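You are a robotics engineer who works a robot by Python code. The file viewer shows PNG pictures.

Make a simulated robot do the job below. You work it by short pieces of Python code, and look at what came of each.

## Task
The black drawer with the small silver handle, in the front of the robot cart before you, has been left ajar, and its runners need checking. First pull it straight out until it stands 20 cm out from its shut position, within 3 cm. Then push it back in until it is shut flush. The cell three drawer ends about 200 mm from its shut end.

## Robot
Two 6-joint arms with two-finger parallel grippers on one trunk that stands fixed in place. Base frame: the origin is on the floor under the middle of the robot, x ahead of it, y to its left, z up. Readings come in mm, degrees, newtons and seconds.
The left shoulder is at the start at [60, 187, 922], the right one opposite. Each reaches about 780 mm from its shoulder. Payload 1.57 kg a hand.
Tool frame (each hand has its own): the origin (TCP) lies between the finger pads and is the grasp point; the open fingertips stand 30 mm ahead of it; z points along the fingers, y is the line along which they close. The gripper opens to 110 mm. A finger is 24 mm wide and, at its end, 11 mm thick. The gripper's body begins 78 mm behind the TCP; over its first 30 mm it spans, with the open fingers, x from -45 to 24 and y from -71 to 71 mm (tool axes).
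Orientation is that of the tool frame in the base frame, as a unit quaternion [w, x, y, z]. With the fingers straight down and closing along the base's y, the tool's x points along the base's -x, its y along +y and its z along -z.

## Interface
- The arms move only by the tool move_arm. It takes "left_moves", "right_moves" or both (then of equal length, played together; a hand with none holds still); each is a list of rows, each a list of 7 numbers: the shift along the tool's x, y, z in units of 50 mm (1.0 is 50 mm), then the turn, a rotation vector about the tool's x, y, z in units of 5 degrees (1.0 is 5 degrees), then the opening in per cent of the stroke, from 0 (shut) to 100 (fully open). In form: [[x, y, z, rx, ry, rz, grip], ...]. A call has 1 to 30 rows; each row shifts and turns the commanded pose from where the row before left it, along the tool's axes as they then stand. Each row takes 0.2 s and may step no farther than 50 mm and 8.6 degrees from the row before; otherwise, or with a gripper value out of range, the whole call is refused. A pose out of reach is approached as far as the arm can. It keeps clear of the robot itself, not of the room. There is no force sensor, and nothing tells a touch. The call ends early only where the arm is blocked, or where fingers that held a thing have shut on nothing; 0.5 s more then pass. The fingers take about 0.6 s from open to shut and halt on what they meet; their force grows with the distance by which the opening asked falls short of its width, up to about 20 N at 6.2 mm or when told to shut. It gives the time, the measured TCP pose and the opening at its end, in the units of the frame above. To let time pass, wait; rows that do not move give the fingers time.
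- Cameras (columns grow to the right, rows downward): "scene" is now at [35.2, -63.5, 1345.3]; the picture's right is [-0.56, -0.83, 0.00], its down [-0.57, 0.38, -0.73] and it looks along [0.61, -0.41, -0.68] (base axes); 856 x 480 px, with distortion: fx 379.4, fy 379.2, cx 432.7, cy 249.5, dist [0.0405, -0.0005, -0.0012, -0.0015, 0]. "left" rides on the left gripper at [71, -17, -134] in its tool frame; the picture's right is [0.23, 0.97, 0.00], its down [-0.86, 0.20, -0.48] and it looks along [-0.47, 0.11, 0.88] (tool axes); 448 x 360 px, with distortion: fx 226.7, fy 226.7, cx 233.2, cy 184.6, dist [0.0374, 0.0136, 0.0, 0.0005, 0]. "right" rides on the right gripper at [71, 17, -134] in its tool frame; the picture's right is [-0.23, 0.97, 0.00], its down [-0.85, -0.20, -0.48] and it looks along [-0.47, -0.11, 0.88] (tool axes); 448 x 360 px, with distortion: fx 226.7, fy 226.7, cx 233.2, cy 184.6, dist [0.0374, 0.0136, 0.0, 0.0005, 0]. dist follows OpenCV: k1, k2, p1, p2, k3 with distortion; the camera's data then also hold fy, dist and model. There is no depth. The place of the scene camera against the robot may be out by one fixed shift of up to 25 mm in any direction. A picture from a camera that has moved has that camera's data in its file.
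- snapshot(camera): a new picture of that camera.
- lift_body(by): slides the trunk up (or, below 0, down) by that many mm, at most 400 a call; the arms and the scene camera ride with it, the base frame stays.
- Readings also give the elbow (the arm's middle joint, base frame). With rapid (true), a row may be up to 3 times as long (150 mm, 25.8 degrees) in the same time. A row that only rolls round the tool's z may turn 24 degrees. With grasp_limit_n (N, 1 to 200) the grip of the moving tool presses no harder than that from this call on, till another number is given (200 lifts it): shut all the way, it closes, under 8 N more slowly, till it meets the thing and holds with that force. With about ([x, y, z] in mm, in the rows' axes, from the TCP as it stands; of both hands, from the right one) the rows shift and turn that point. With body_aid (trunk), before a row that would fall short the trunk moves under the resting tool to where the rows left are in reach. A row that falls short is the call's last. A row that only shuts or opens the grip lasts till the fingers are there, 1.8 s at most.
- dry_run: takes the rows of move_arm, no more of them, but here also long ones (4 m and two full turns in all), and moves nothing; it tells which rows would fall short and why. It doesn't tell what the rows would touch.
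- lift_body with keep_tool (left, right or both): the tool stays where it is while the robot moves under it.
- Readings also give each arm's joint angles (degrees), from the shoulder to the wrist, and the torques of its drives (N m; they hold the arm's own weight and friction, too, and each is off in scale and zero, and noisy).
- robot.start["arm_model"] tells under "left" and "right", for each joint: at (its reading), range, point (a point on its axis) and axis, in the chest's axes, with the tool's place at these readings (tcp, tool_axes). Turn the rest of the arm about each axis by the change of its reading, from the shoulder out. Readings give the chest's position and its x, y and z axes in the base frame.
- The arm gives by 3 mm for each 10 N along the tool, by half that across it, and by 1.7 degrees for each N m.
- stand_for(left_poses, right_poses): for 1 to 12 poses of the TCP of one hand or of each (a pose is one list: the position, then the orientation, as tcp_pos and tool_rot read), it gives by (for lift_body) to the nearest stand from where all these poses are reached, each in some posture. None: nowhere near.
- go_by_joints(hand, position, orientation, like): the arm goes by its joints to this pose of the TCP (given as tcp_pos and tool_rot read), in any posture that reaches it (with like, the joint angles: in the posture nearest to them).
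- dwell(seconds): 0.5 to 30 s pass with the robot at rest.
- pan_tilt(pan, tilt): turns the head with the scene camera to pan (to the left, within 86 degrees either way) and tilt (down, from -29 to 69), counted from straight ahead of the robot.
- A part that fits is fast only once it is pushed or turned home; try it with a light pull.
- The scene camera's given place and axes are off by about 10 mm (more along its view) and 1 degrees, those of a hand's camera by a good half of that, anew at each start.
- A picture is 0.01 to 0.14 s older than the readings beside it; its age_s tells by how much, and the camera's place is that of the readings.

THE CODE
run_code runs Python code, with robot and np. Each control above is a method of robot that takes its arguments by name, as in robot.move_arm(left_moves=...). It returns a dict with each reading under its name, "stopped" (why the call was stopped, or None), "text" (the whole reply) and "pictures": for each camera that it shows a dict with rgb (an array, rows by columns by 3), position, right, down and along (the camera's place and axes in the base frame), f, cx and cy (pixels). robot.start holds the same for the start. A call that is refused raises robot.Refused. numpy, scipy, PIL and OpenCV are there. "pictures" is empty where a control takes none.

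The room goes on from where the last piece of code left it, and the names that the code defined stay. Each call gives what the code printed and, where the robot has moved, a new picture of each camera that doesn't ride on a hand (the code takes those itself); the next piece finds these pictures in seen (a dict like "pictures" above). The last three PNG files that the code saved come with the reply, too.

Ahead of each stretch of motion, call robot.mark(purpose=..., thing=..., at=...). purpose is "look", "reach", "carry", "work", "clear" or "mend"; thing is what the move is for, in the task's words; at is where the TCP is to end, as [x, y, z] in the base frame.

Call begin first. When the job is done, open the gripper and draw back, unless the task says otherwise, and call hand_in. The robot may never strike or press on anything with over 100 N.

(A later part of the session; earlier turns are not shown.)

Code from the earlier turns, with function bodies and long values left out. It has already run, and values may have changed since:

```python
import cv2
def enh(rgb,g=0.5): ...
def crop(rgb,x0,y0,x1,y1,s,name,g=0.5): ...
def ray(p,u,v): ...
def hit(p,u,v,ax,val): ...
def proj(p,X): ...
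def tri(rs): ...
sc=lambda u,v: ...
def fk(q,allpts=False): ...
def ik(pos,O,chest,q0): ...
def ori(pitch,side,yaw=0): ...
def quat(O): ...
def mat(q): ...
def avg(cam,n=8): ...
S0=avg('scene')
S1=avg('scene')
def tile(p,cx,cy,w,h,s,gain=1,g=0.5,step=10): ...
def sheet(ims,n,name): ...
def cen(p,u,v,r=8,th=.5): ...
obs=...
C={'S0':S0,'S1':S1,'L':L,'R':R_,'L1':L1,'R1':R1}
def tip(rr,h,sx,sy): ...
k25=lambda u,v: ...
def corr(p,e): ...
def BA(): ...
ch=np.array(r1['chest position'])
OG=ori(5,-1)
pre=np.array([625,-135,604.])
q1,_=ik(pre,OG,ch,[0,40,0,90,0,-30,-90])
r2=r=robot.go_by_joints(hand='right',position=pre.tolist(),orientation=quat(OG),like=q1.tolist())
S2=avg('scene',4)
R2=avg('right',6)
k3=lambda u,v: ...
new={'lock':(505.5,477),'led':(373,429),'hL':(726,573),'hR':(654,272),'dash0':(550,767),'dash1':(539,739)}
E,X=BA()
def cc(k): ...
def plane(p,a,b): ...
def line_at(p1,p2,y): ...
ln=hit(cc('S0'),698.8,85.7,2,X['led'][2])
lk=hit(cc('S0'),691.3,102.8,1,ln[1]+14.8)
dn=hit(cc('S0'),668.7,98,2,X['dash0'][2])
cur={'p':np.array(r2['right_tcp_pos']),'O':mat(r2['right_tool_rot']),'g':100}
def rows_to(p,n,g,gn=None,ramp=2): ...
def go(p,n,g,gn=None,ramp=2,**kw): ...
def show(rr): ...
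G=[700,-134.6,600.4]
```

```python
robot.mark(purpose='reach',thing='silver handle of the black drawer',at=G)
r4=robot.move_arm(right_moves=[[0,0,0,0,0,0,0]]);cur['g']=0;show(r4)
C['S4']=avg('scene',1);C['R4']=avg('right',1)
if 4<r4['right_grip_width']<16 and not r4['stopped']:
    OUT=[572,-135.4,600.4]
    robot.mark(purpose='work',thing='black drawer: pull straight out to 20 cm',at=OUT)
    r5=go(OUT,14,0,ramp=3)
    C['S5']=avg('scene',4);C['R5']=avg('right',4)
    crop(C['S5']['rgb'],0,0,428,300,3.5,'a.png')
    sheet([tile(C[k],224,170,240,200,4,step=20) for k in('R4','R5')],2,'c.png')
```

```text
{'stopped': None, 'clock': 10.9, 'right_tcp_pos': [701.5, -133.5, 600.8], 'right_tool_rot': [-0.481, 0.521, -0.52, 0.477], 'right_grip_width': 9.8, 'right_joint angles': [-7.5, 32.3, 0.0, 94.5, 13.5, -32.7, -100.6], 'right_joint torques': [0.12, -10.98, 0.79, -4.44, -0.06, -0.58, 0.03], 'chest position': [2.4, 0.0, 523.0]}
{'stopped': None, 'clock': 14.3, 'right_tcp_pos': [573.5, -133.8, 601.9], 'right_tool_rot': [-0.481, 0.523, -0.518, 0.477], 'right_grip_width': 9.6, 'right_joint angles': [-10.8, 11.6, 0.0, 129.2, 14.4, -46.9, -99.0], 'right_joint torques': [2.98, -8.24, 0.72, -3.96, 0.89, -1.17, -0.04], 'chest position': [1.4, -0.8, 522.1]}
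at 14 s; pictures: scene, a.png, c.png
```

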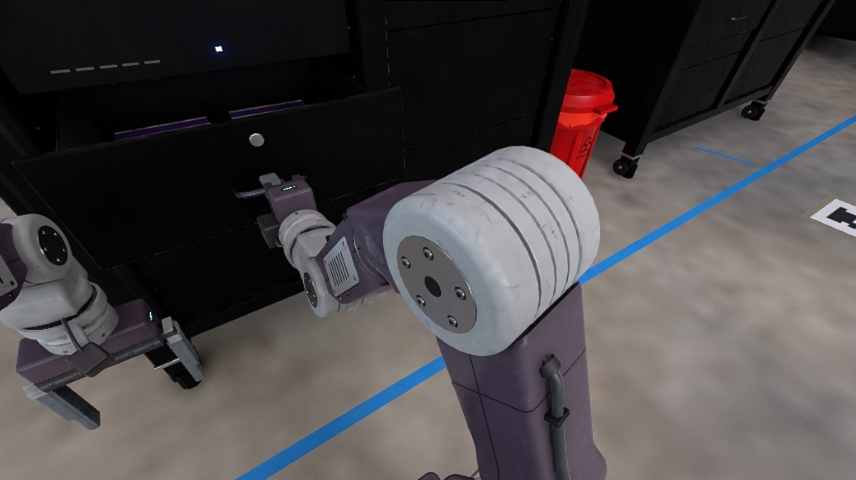

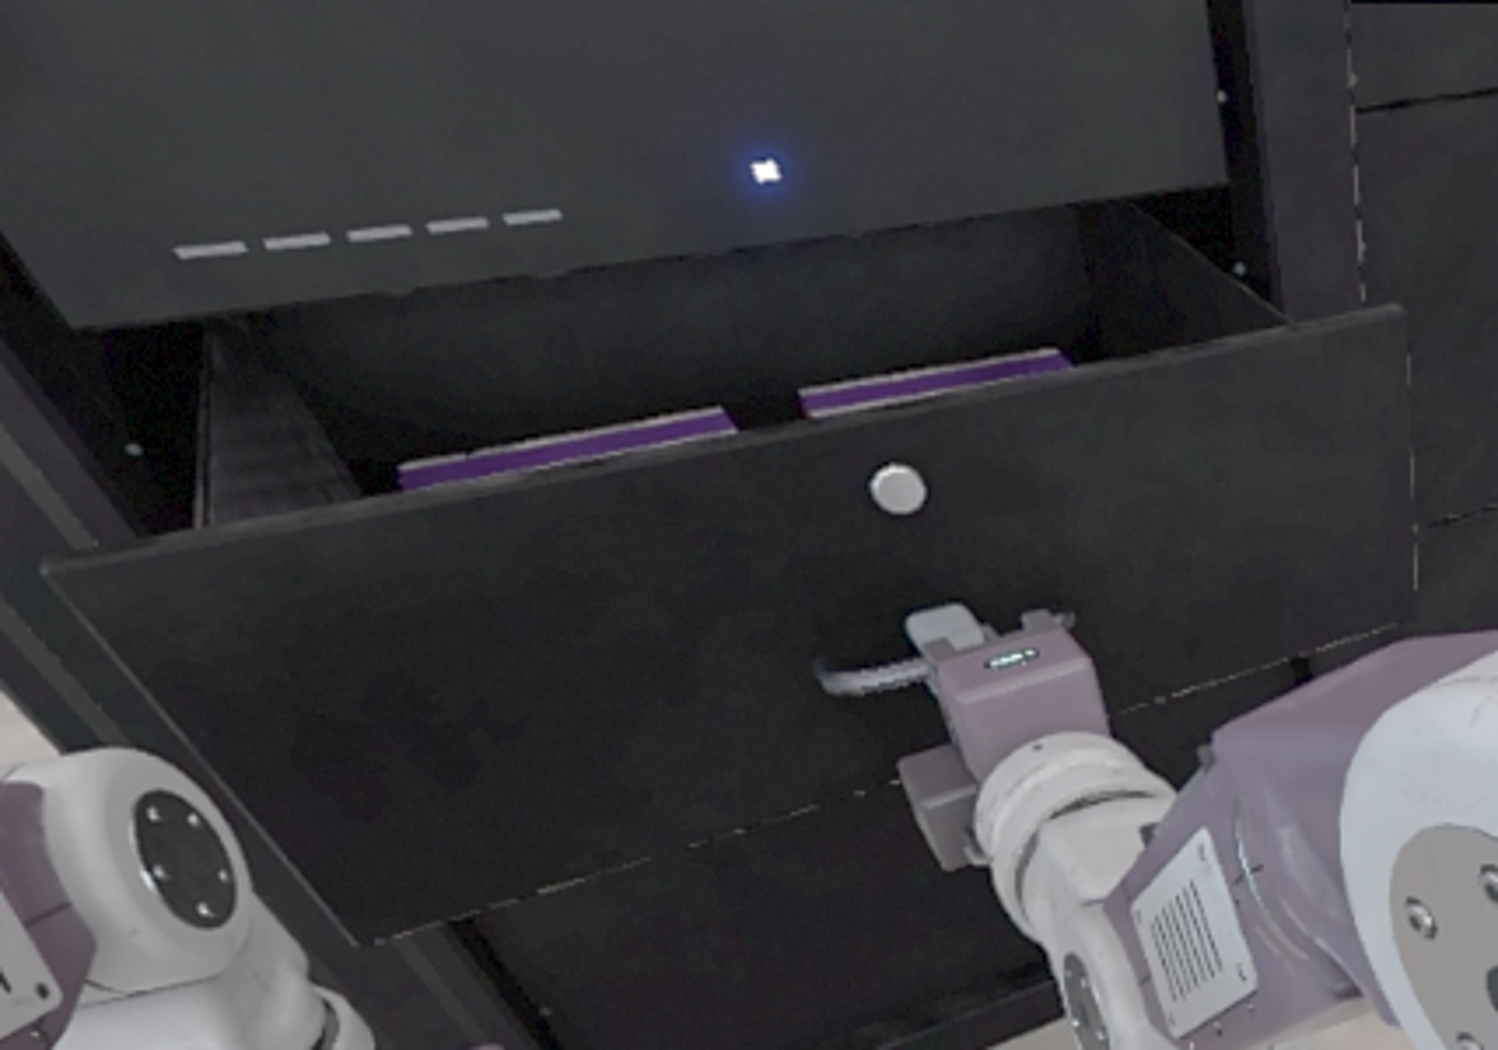

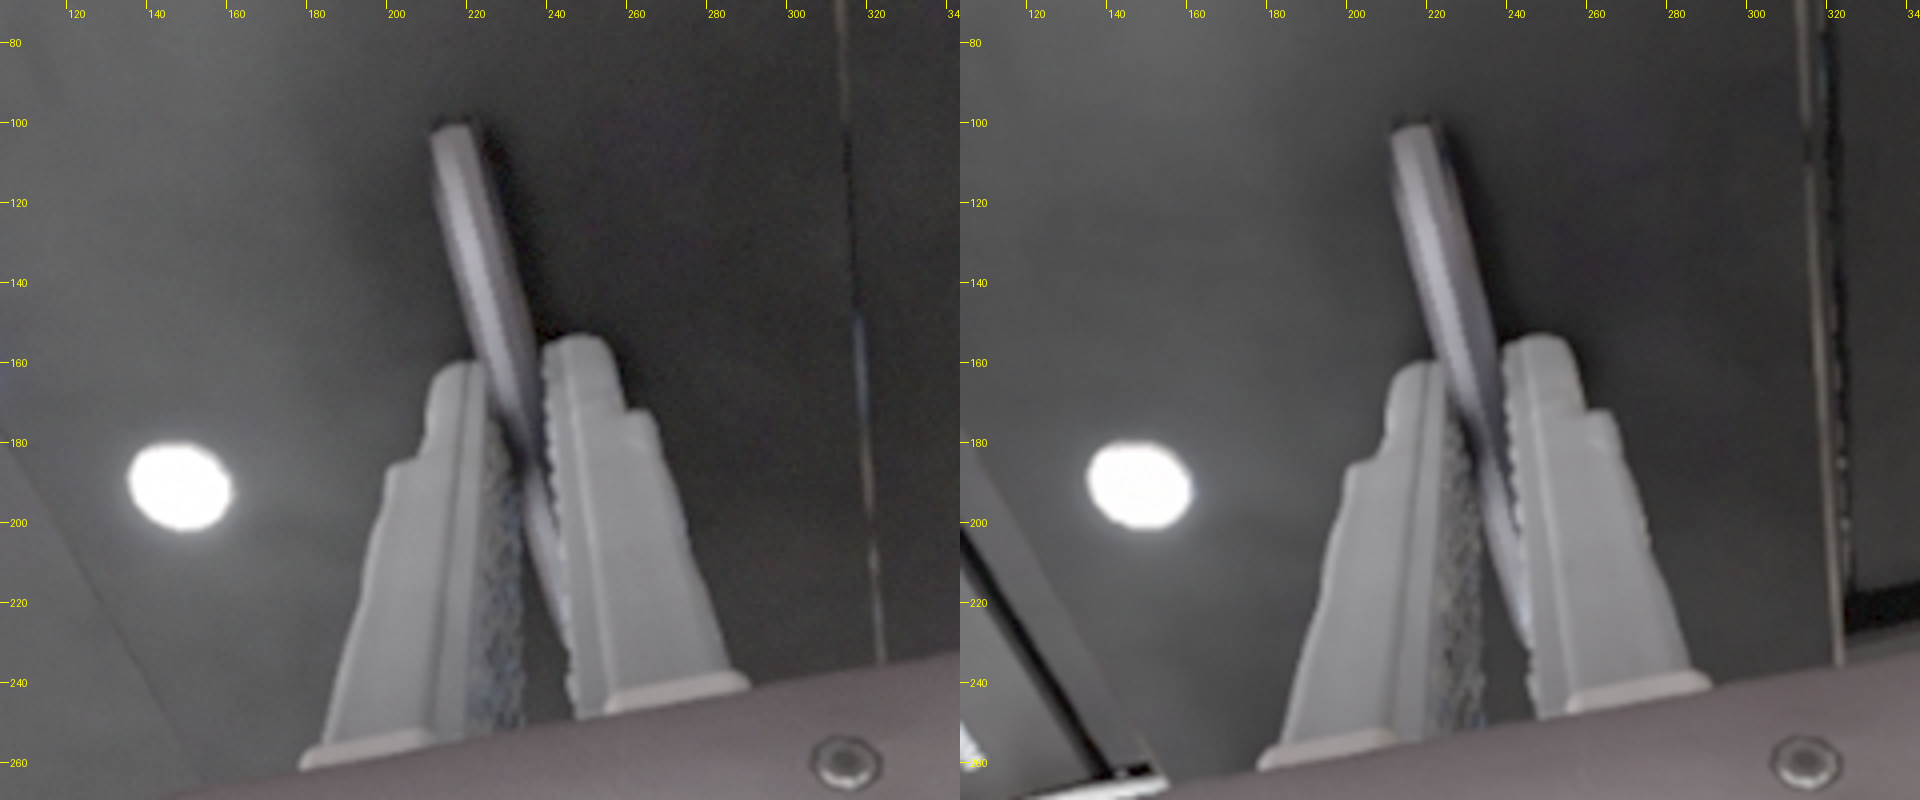

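```python
def lockpos(k,u,v):
    c=cen(C[k],u,v,r=12);c=cen(C[k],round(c[0]),round(c[1]),r=12);return c,hit(cc(k),*c,2,X['lock'][2])
a=lockpos('S4',233,107);b=lockpos('S5',256,139);print(a,b,'travel',a[1]-b[1])
out=(X['led'][0]-7)-b[1][0];print('out',out)
if 178<out<205:
    robot.dwell(seconds=1.0)
    IN=[765,-134.0,600.4]
    robot.mark(purpose='work',thing='black drawer: push in until shut flush',at=IN)
    steps=np.array([3,8,12]+[14]*10+[11,7,4,3,2,1.5,1.5]);print(steps.sum())
    d=cur['O'].T@(np.array(IN)-cur['p'])/50
    r6=robot.move_arm(right_moves=[[*map(float,d*s/steps.sum()),0,0,0,0] for s in steps]);cur['p']=np.array(IN);show(r6)
    C['S6']=avg('scene',4);C['R6']=avg('right',3)
    print(lockpos('S6',225,95),[cen(C[k],148,191,r=18) for k in('R4','R5','R6')])
    crop(C['S6']['rgb'],0,0,428,300,3.5,'a.png')
    crop(C['R6']['rgb'],0,0,448,360,3,'c.png')
```

```text
((np.float64(233.60480081716037), np.float64(106.04821246169561)), array([ 736.371, -135.652,  668.81 ])) ((np.float64(253.47625830959166), np.float64(135.18842988287432)), array([ 618.902, -134.697,  668.81 ])) travel [117.468  -0.954   0.   ]
out 176.04870792333008
at 14 s; pictures: none, as the robot has not moved
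```

```python
def disc(p,u,v,r=14,th=55):
    a=np.array(p['rgb'],float)[v-r:v+r+1,u-r:u+r+1,1]>th
    n,lab,st,ce=cv2.connectedComponentsWithStats(a.astype(np.uint8));i=1+st[1:,4].argmax();return ce[i]+[u-r,v-r],st[i,4]
def lockpos(k,u,v):
    c,n=disc(C[k],u,v);return c,hit(cc(k),*c,2,X['lock'][2]),n
a=lockpos('S4',233,107);b=lockpos('S5',256,139);print(a,b,'travel',a[1]-b[1],'out',X['led'][0]-7-b[1][0])
print('corner',hit(cc('S5'),1408/3.5-.5,314/3.5-.5,1,X['dTR'][1]),X['dTR'])
```

```text
(array([233.507, 107.319]), array([ 731.329, -134.316,  668.81 ]), np.int32(138)) (array([256.078, 139.188]), array([ 604.786, -134.474,  668.81 ]), np.int32(154)) travel [126.543   0.158   0.   ] out 190.1651925919357
corner [ 604.221 -375.603  697.733] [ 732.758 -375.603  697.957]
at 14 s; pictures: none, as the robot has not moved
```

```python
robot.dwell(seconds=1.0)
IN=[765,-134.0,600.4]
robot.mark(purpose='work',thing='black drawer: push in until shut flush',at=IN)
steps=np.array([3,8,12]+[14]*10+[11,7,4,3,2,1.5,1.5])
d=cur['O'].T@(np.array(IN)-cur['p'])/50
r6=robot.move_arm(right_moves=[[*map(float,d*s/steps.sum()),0,0,0,0] for s in steps]);cur['p']=np.array(IN);show(r6)
C['S6']=avg('scene',4);C['R6']=avg('right',3)
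print(lockpos('S6',225,95),[disc(C[k],148,191,20,170) for k in('R4','R5','R6')])
crop(C['S6']['rgb'],0,0,428,300,3.5,'a.png')
crop(C['R6']['rgb'],0,0,448,360,3,'c.png')
```

```text
{'stopped': None, 'clock': 19.5, 'right_tcp_pos': [762.3, -134.6, 599.5], 'right_tool_rot': [-0.478, 0.521, -0.521, 0.478], 'right_grip_width': 9.6, 'right_joint angles': [-6.7, 44.0, 0.0, 72.5, 17.5, -22.5, -105.7], 'right_joint torques': [0.93, -11.85, 0.82, -6.07, -0.14, -0.96, -0.01], 'chest position': [0.9, -1.1, 522.1]}
(array([224.688,  94.961]), array([ 791.206, -134.298,  668.81 ]), np.int32(128)) [(array([148.621, 191.34 ]), np.int32(406)), (array([148.342, 191.133]), np.int32(406)), (array([148.528, 191.44 ]), np.int32(407))]
at 20 s; pictures: scene, a.png, c.png
```

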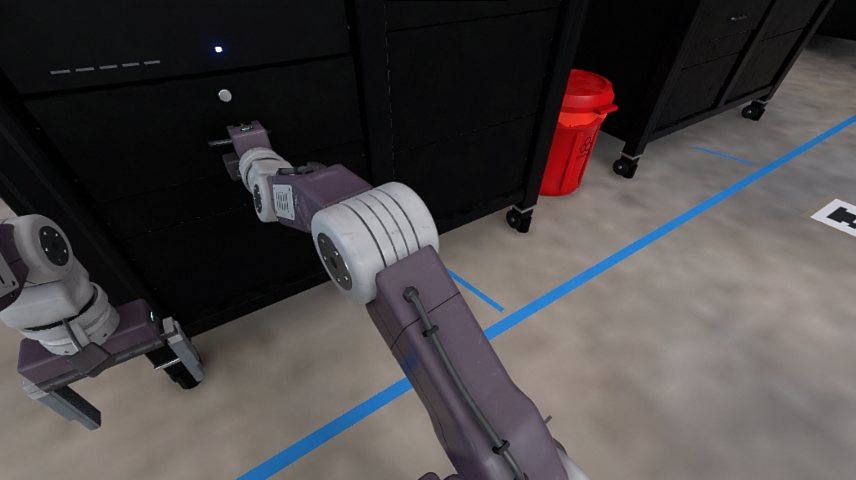

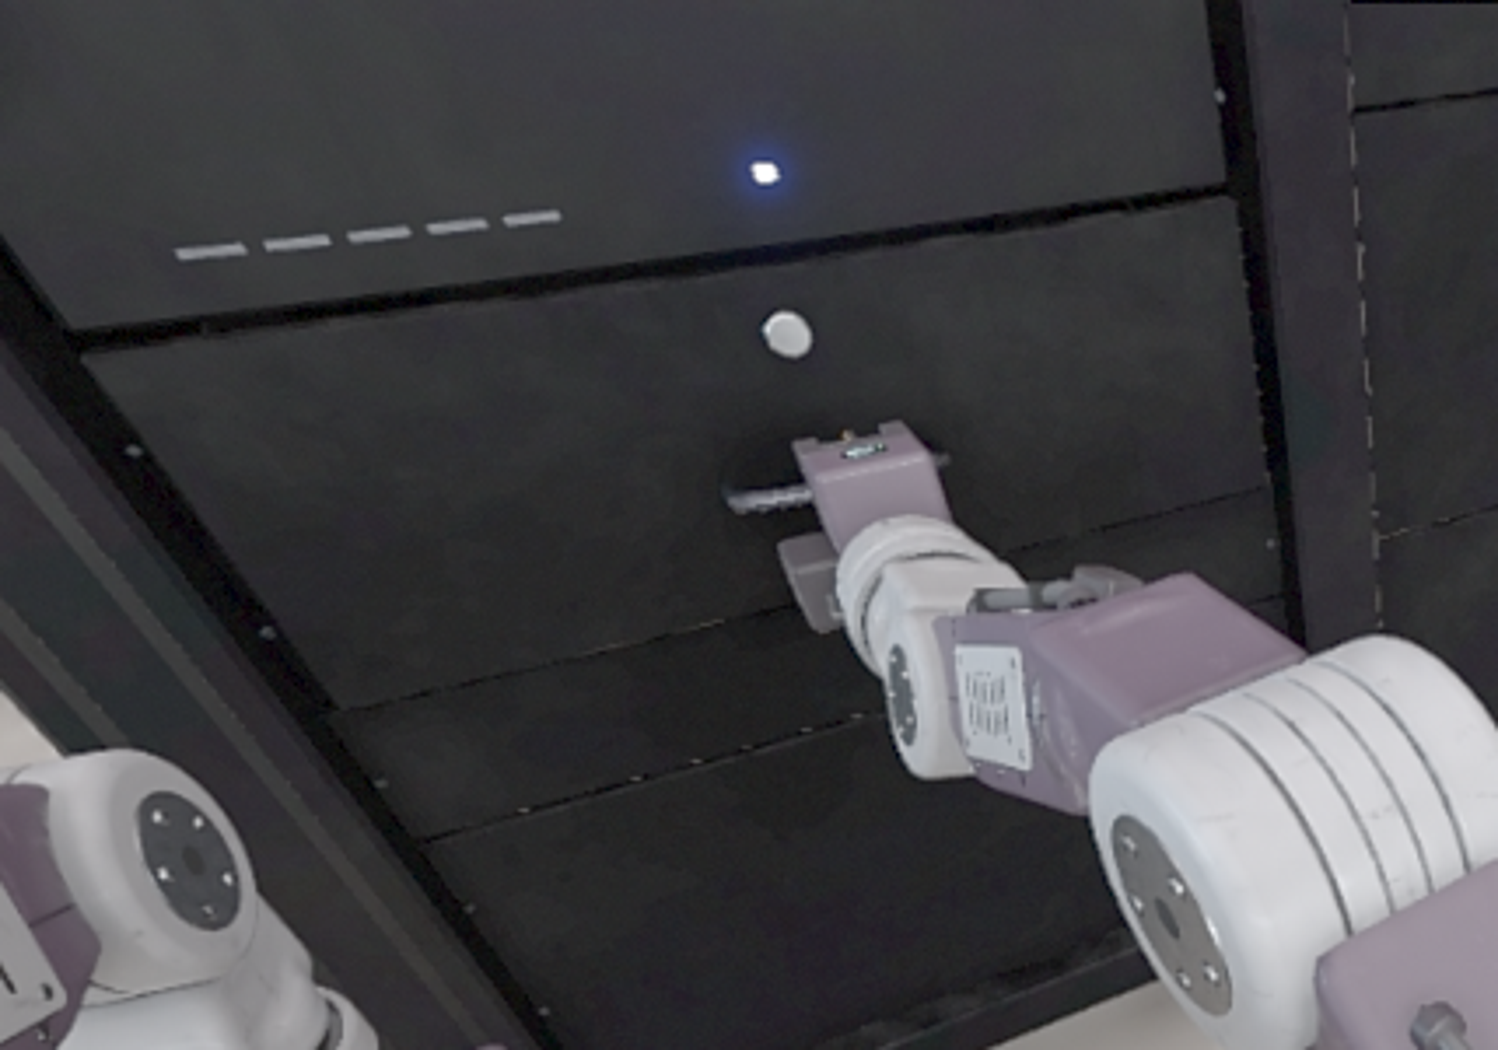

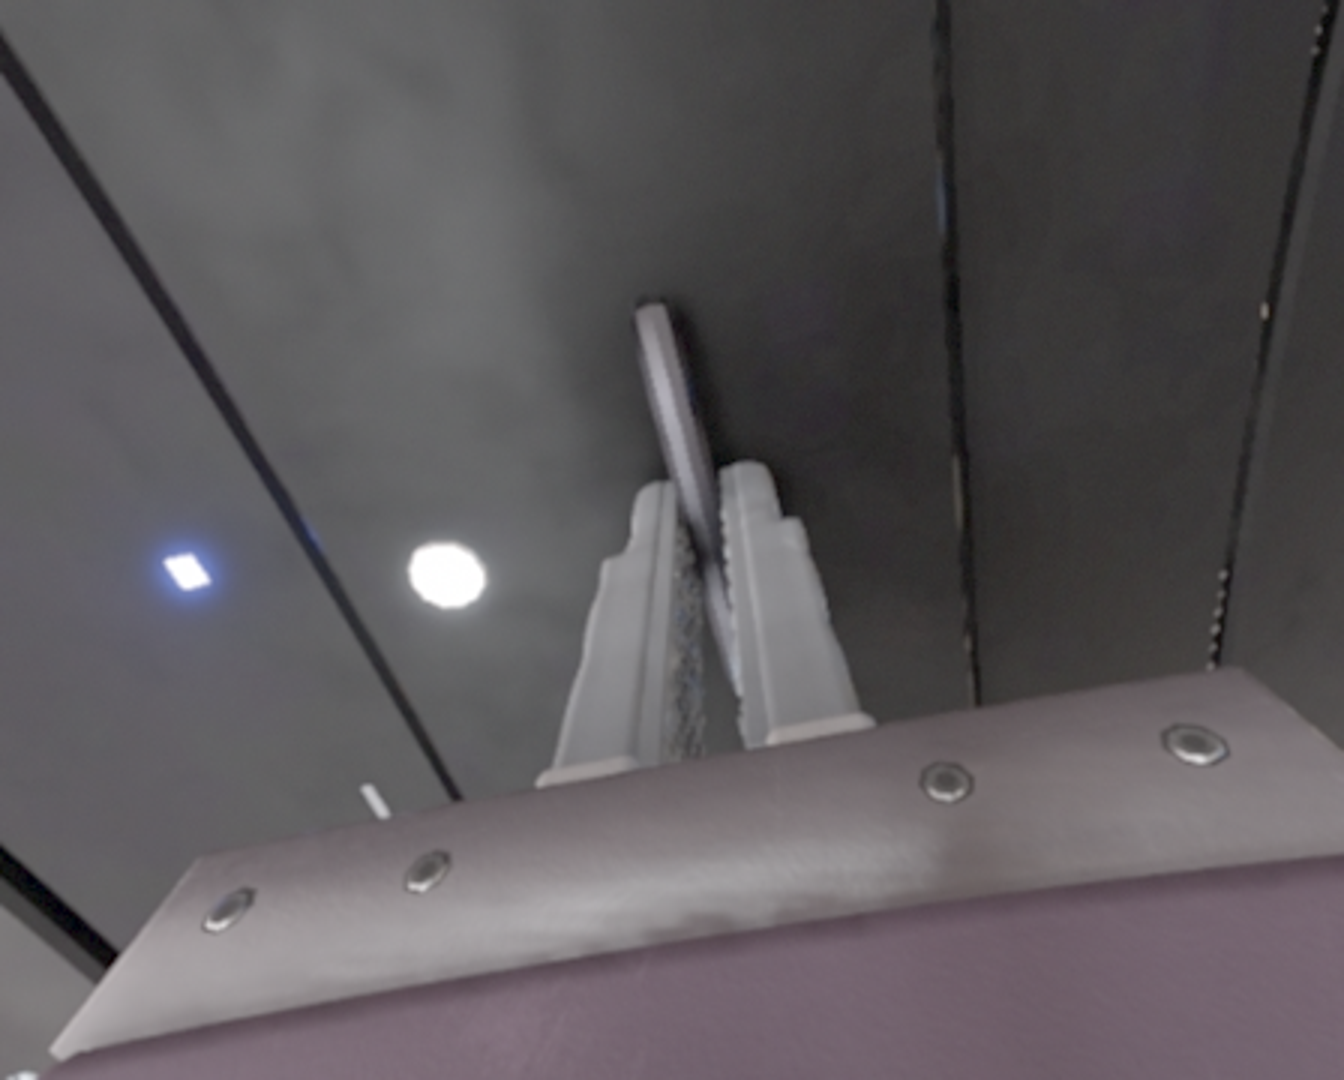

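```python
robot.mark(purpose='work',thing='black drawer: press home',at=[770,-134,600.4])
r7=go([770,-134,600.4],3,0,ramp=1)
C['S7']=avg('scene',3);C['R7']=avg('right',2)
print(lockpos('S7',225,95),disc(C['R7'],148,191,20,170),[disc(C[k],62,190,14,170) for k in('R6','R7')])
```

```text
{'stopped': None, 'clock': 20.3, 'right_tcp_pos': [764.1, -134.0, 600.6], 'right_tool_rot': [-0.479, 0.521, -0.52, 0.478], 'right_grip_width': 9.7, 'right_joint angles': [-6.7, 44.7, 0.0, 71.6, 17.7, -22.4, -105.9], 'right_joint torques': [-0.36, -10.42, 0.72, -6.47, -0.24, -0.49, -0.05], 'chest position': [0.5, 0.4, 523.5]}
(array([224.52 ,  95.402]), array([ 791.232, -134.144,  668.81 ]), np.int32(127)) (array([147.854, 192.095]), np.int32(412)) [(array([ 61.868, 190.113]), np.int32(106)), (array([ 60.863, 190.824]), np.int32(102))]
at 20 s; pictures: scene
```

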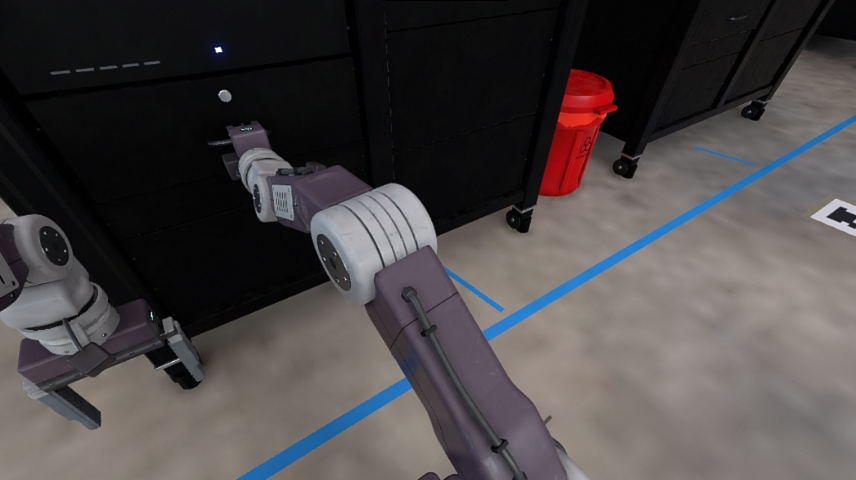

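```python
robot.mark(purpose='clear',thing='silver handle of the black drawer',at=[625,-134,600])
u=cur['O'].T@np.array([-1,0,0.])/50
row=lambda s,g:[*map(float,u*s),0,0,0,g]
r8=robot.move_arm(right_moves=[row(6,0),row(0,40)]+[row(s,g) for s,g in zip([10,22,28,28,26,17,8],[55,70,85,100,100,100,100])]);show(r8)
C['S8']=avg('scene',3);C['R8']=avg('right',2)
print(lockpos('S8',225,95),hit(cc('S8'),*disc(C['S8'],218,49,10,150)[0],2,X['led'][2]))
crop(C['S8']['rgb'],0,0,856,480,2,'a.png');crop(C['R8']['rgb'],0,0,448,360,2.5,'c.png')
```

```text
{'stopped': None, 'clock': 22.9, 'right_tcp_pos': [624.8, -132.7, 598.7], 'right_tool_rot': [-0.478, 0.521, -0.521, 0.479], 'right_grip_width': 110.0, 'right_joint angles': [-9.6, 20.0, 0.0, 116.5, 14.2, -42.5, -99.8], 'right_joint torques': [-0.3, -10.65, 0.79, -5.75, -0.14, -1.18, -0.06], 'chest position': [-0.3, -0.2, 521.2]}
(array([224.625,  94.805]), array([ 790.282, -134.131,  668.81 ]), np.int32(128)) [ 802.291 -149.845  735.593]
at 23 s; pictures: scene, a.png, c.png
```

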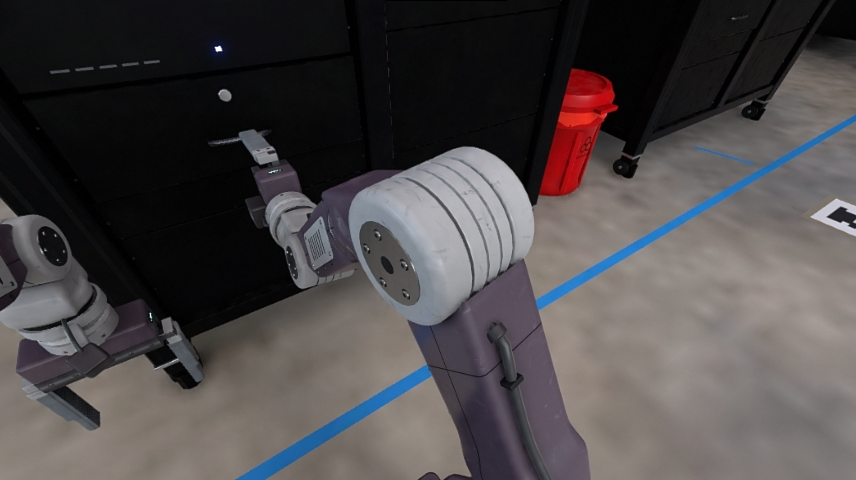

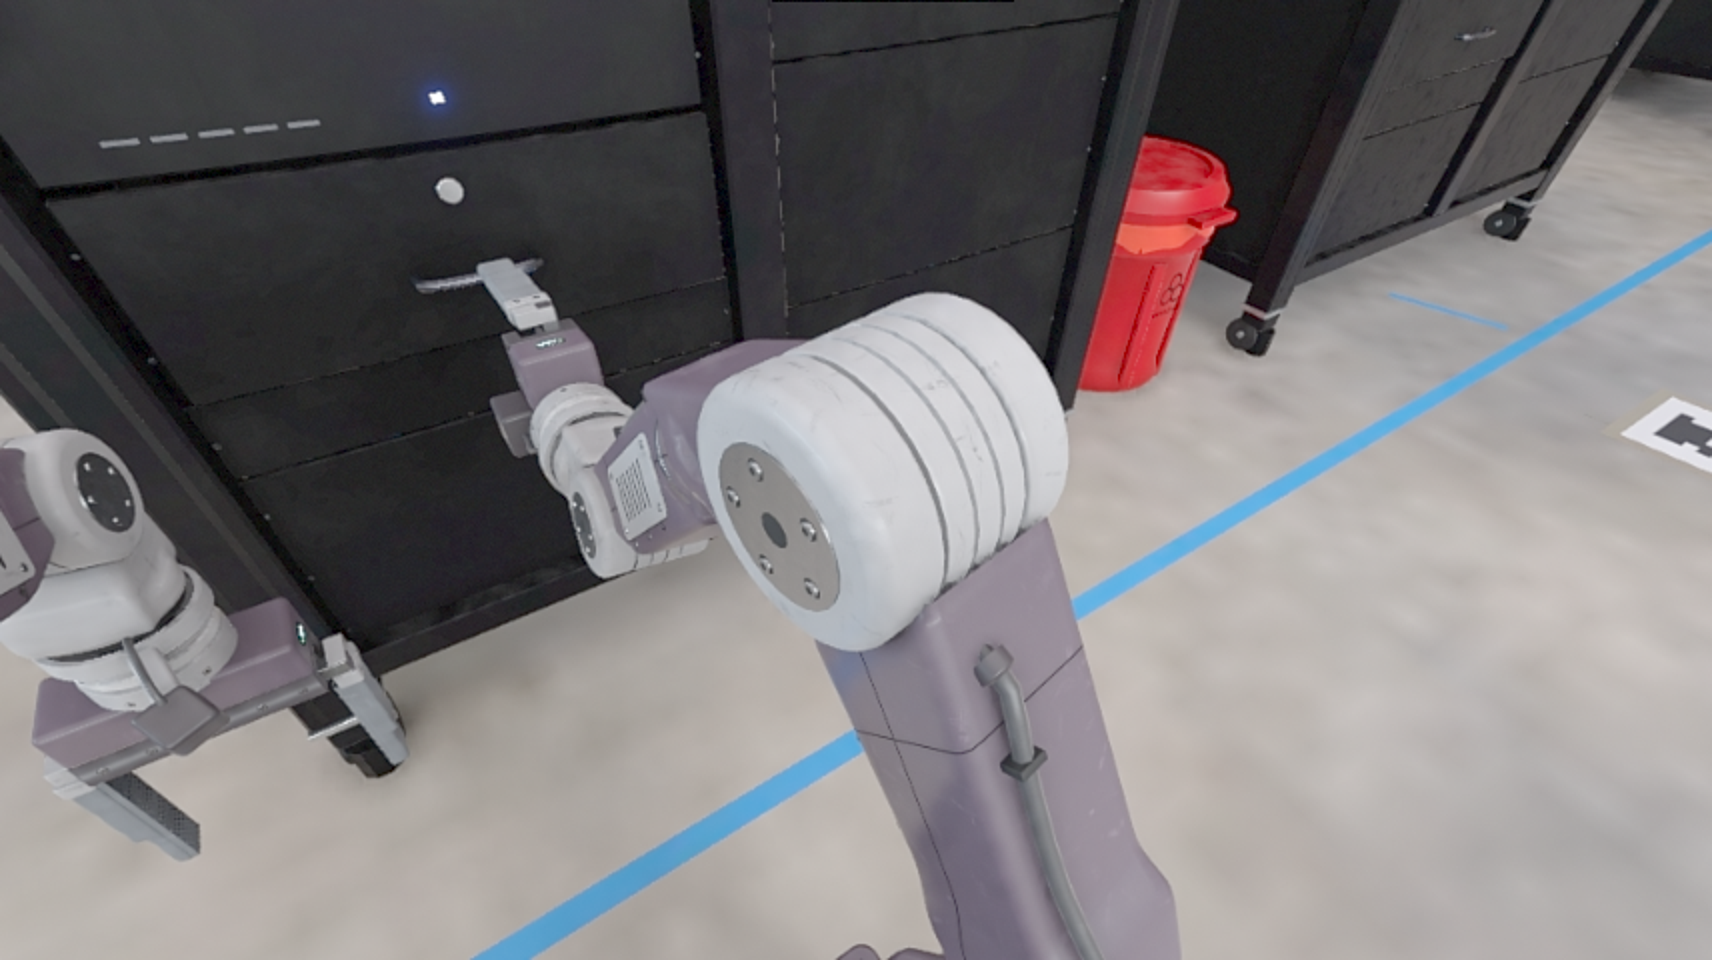

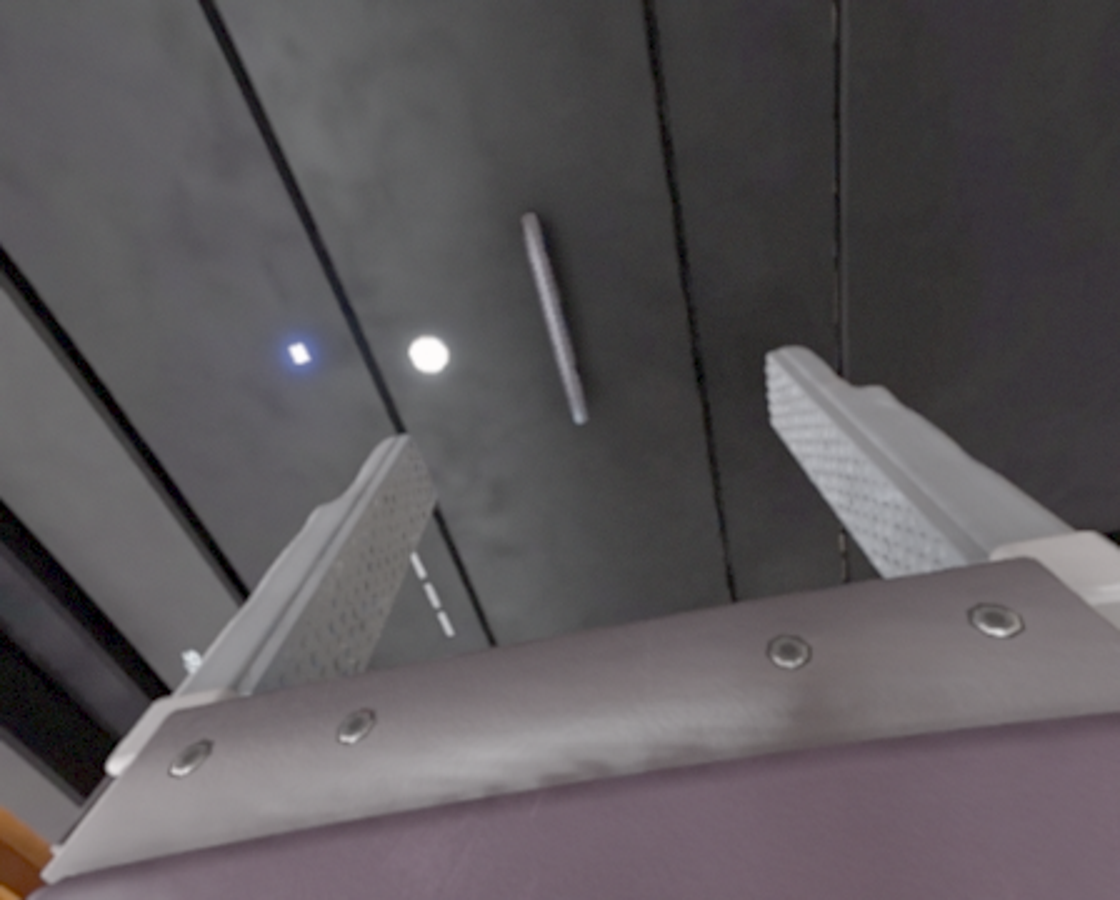

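```python
for k in ['S6','S7','S8']:
    a=disc(C[k],225,95)[0];b=np.array(cen(C[k],218,49));print(k,a-b,hit(cc(k),*a,2,X['lock'][2])-hit(cc(k),*b,2,X['led'][2]))
```

```text
S6 [ 6.471 46.066] [-10.352  15.299 -66.783]
S7 [ 6.356 46.056] [-10.715  15.58  -66.783]
S8 [ 6.501 46.435] [-11.715  15.58  -66.783]
at 23 s; pictures: none, as the robot has not moved
```

Request:
hand_in()

```text
Handed in.
```

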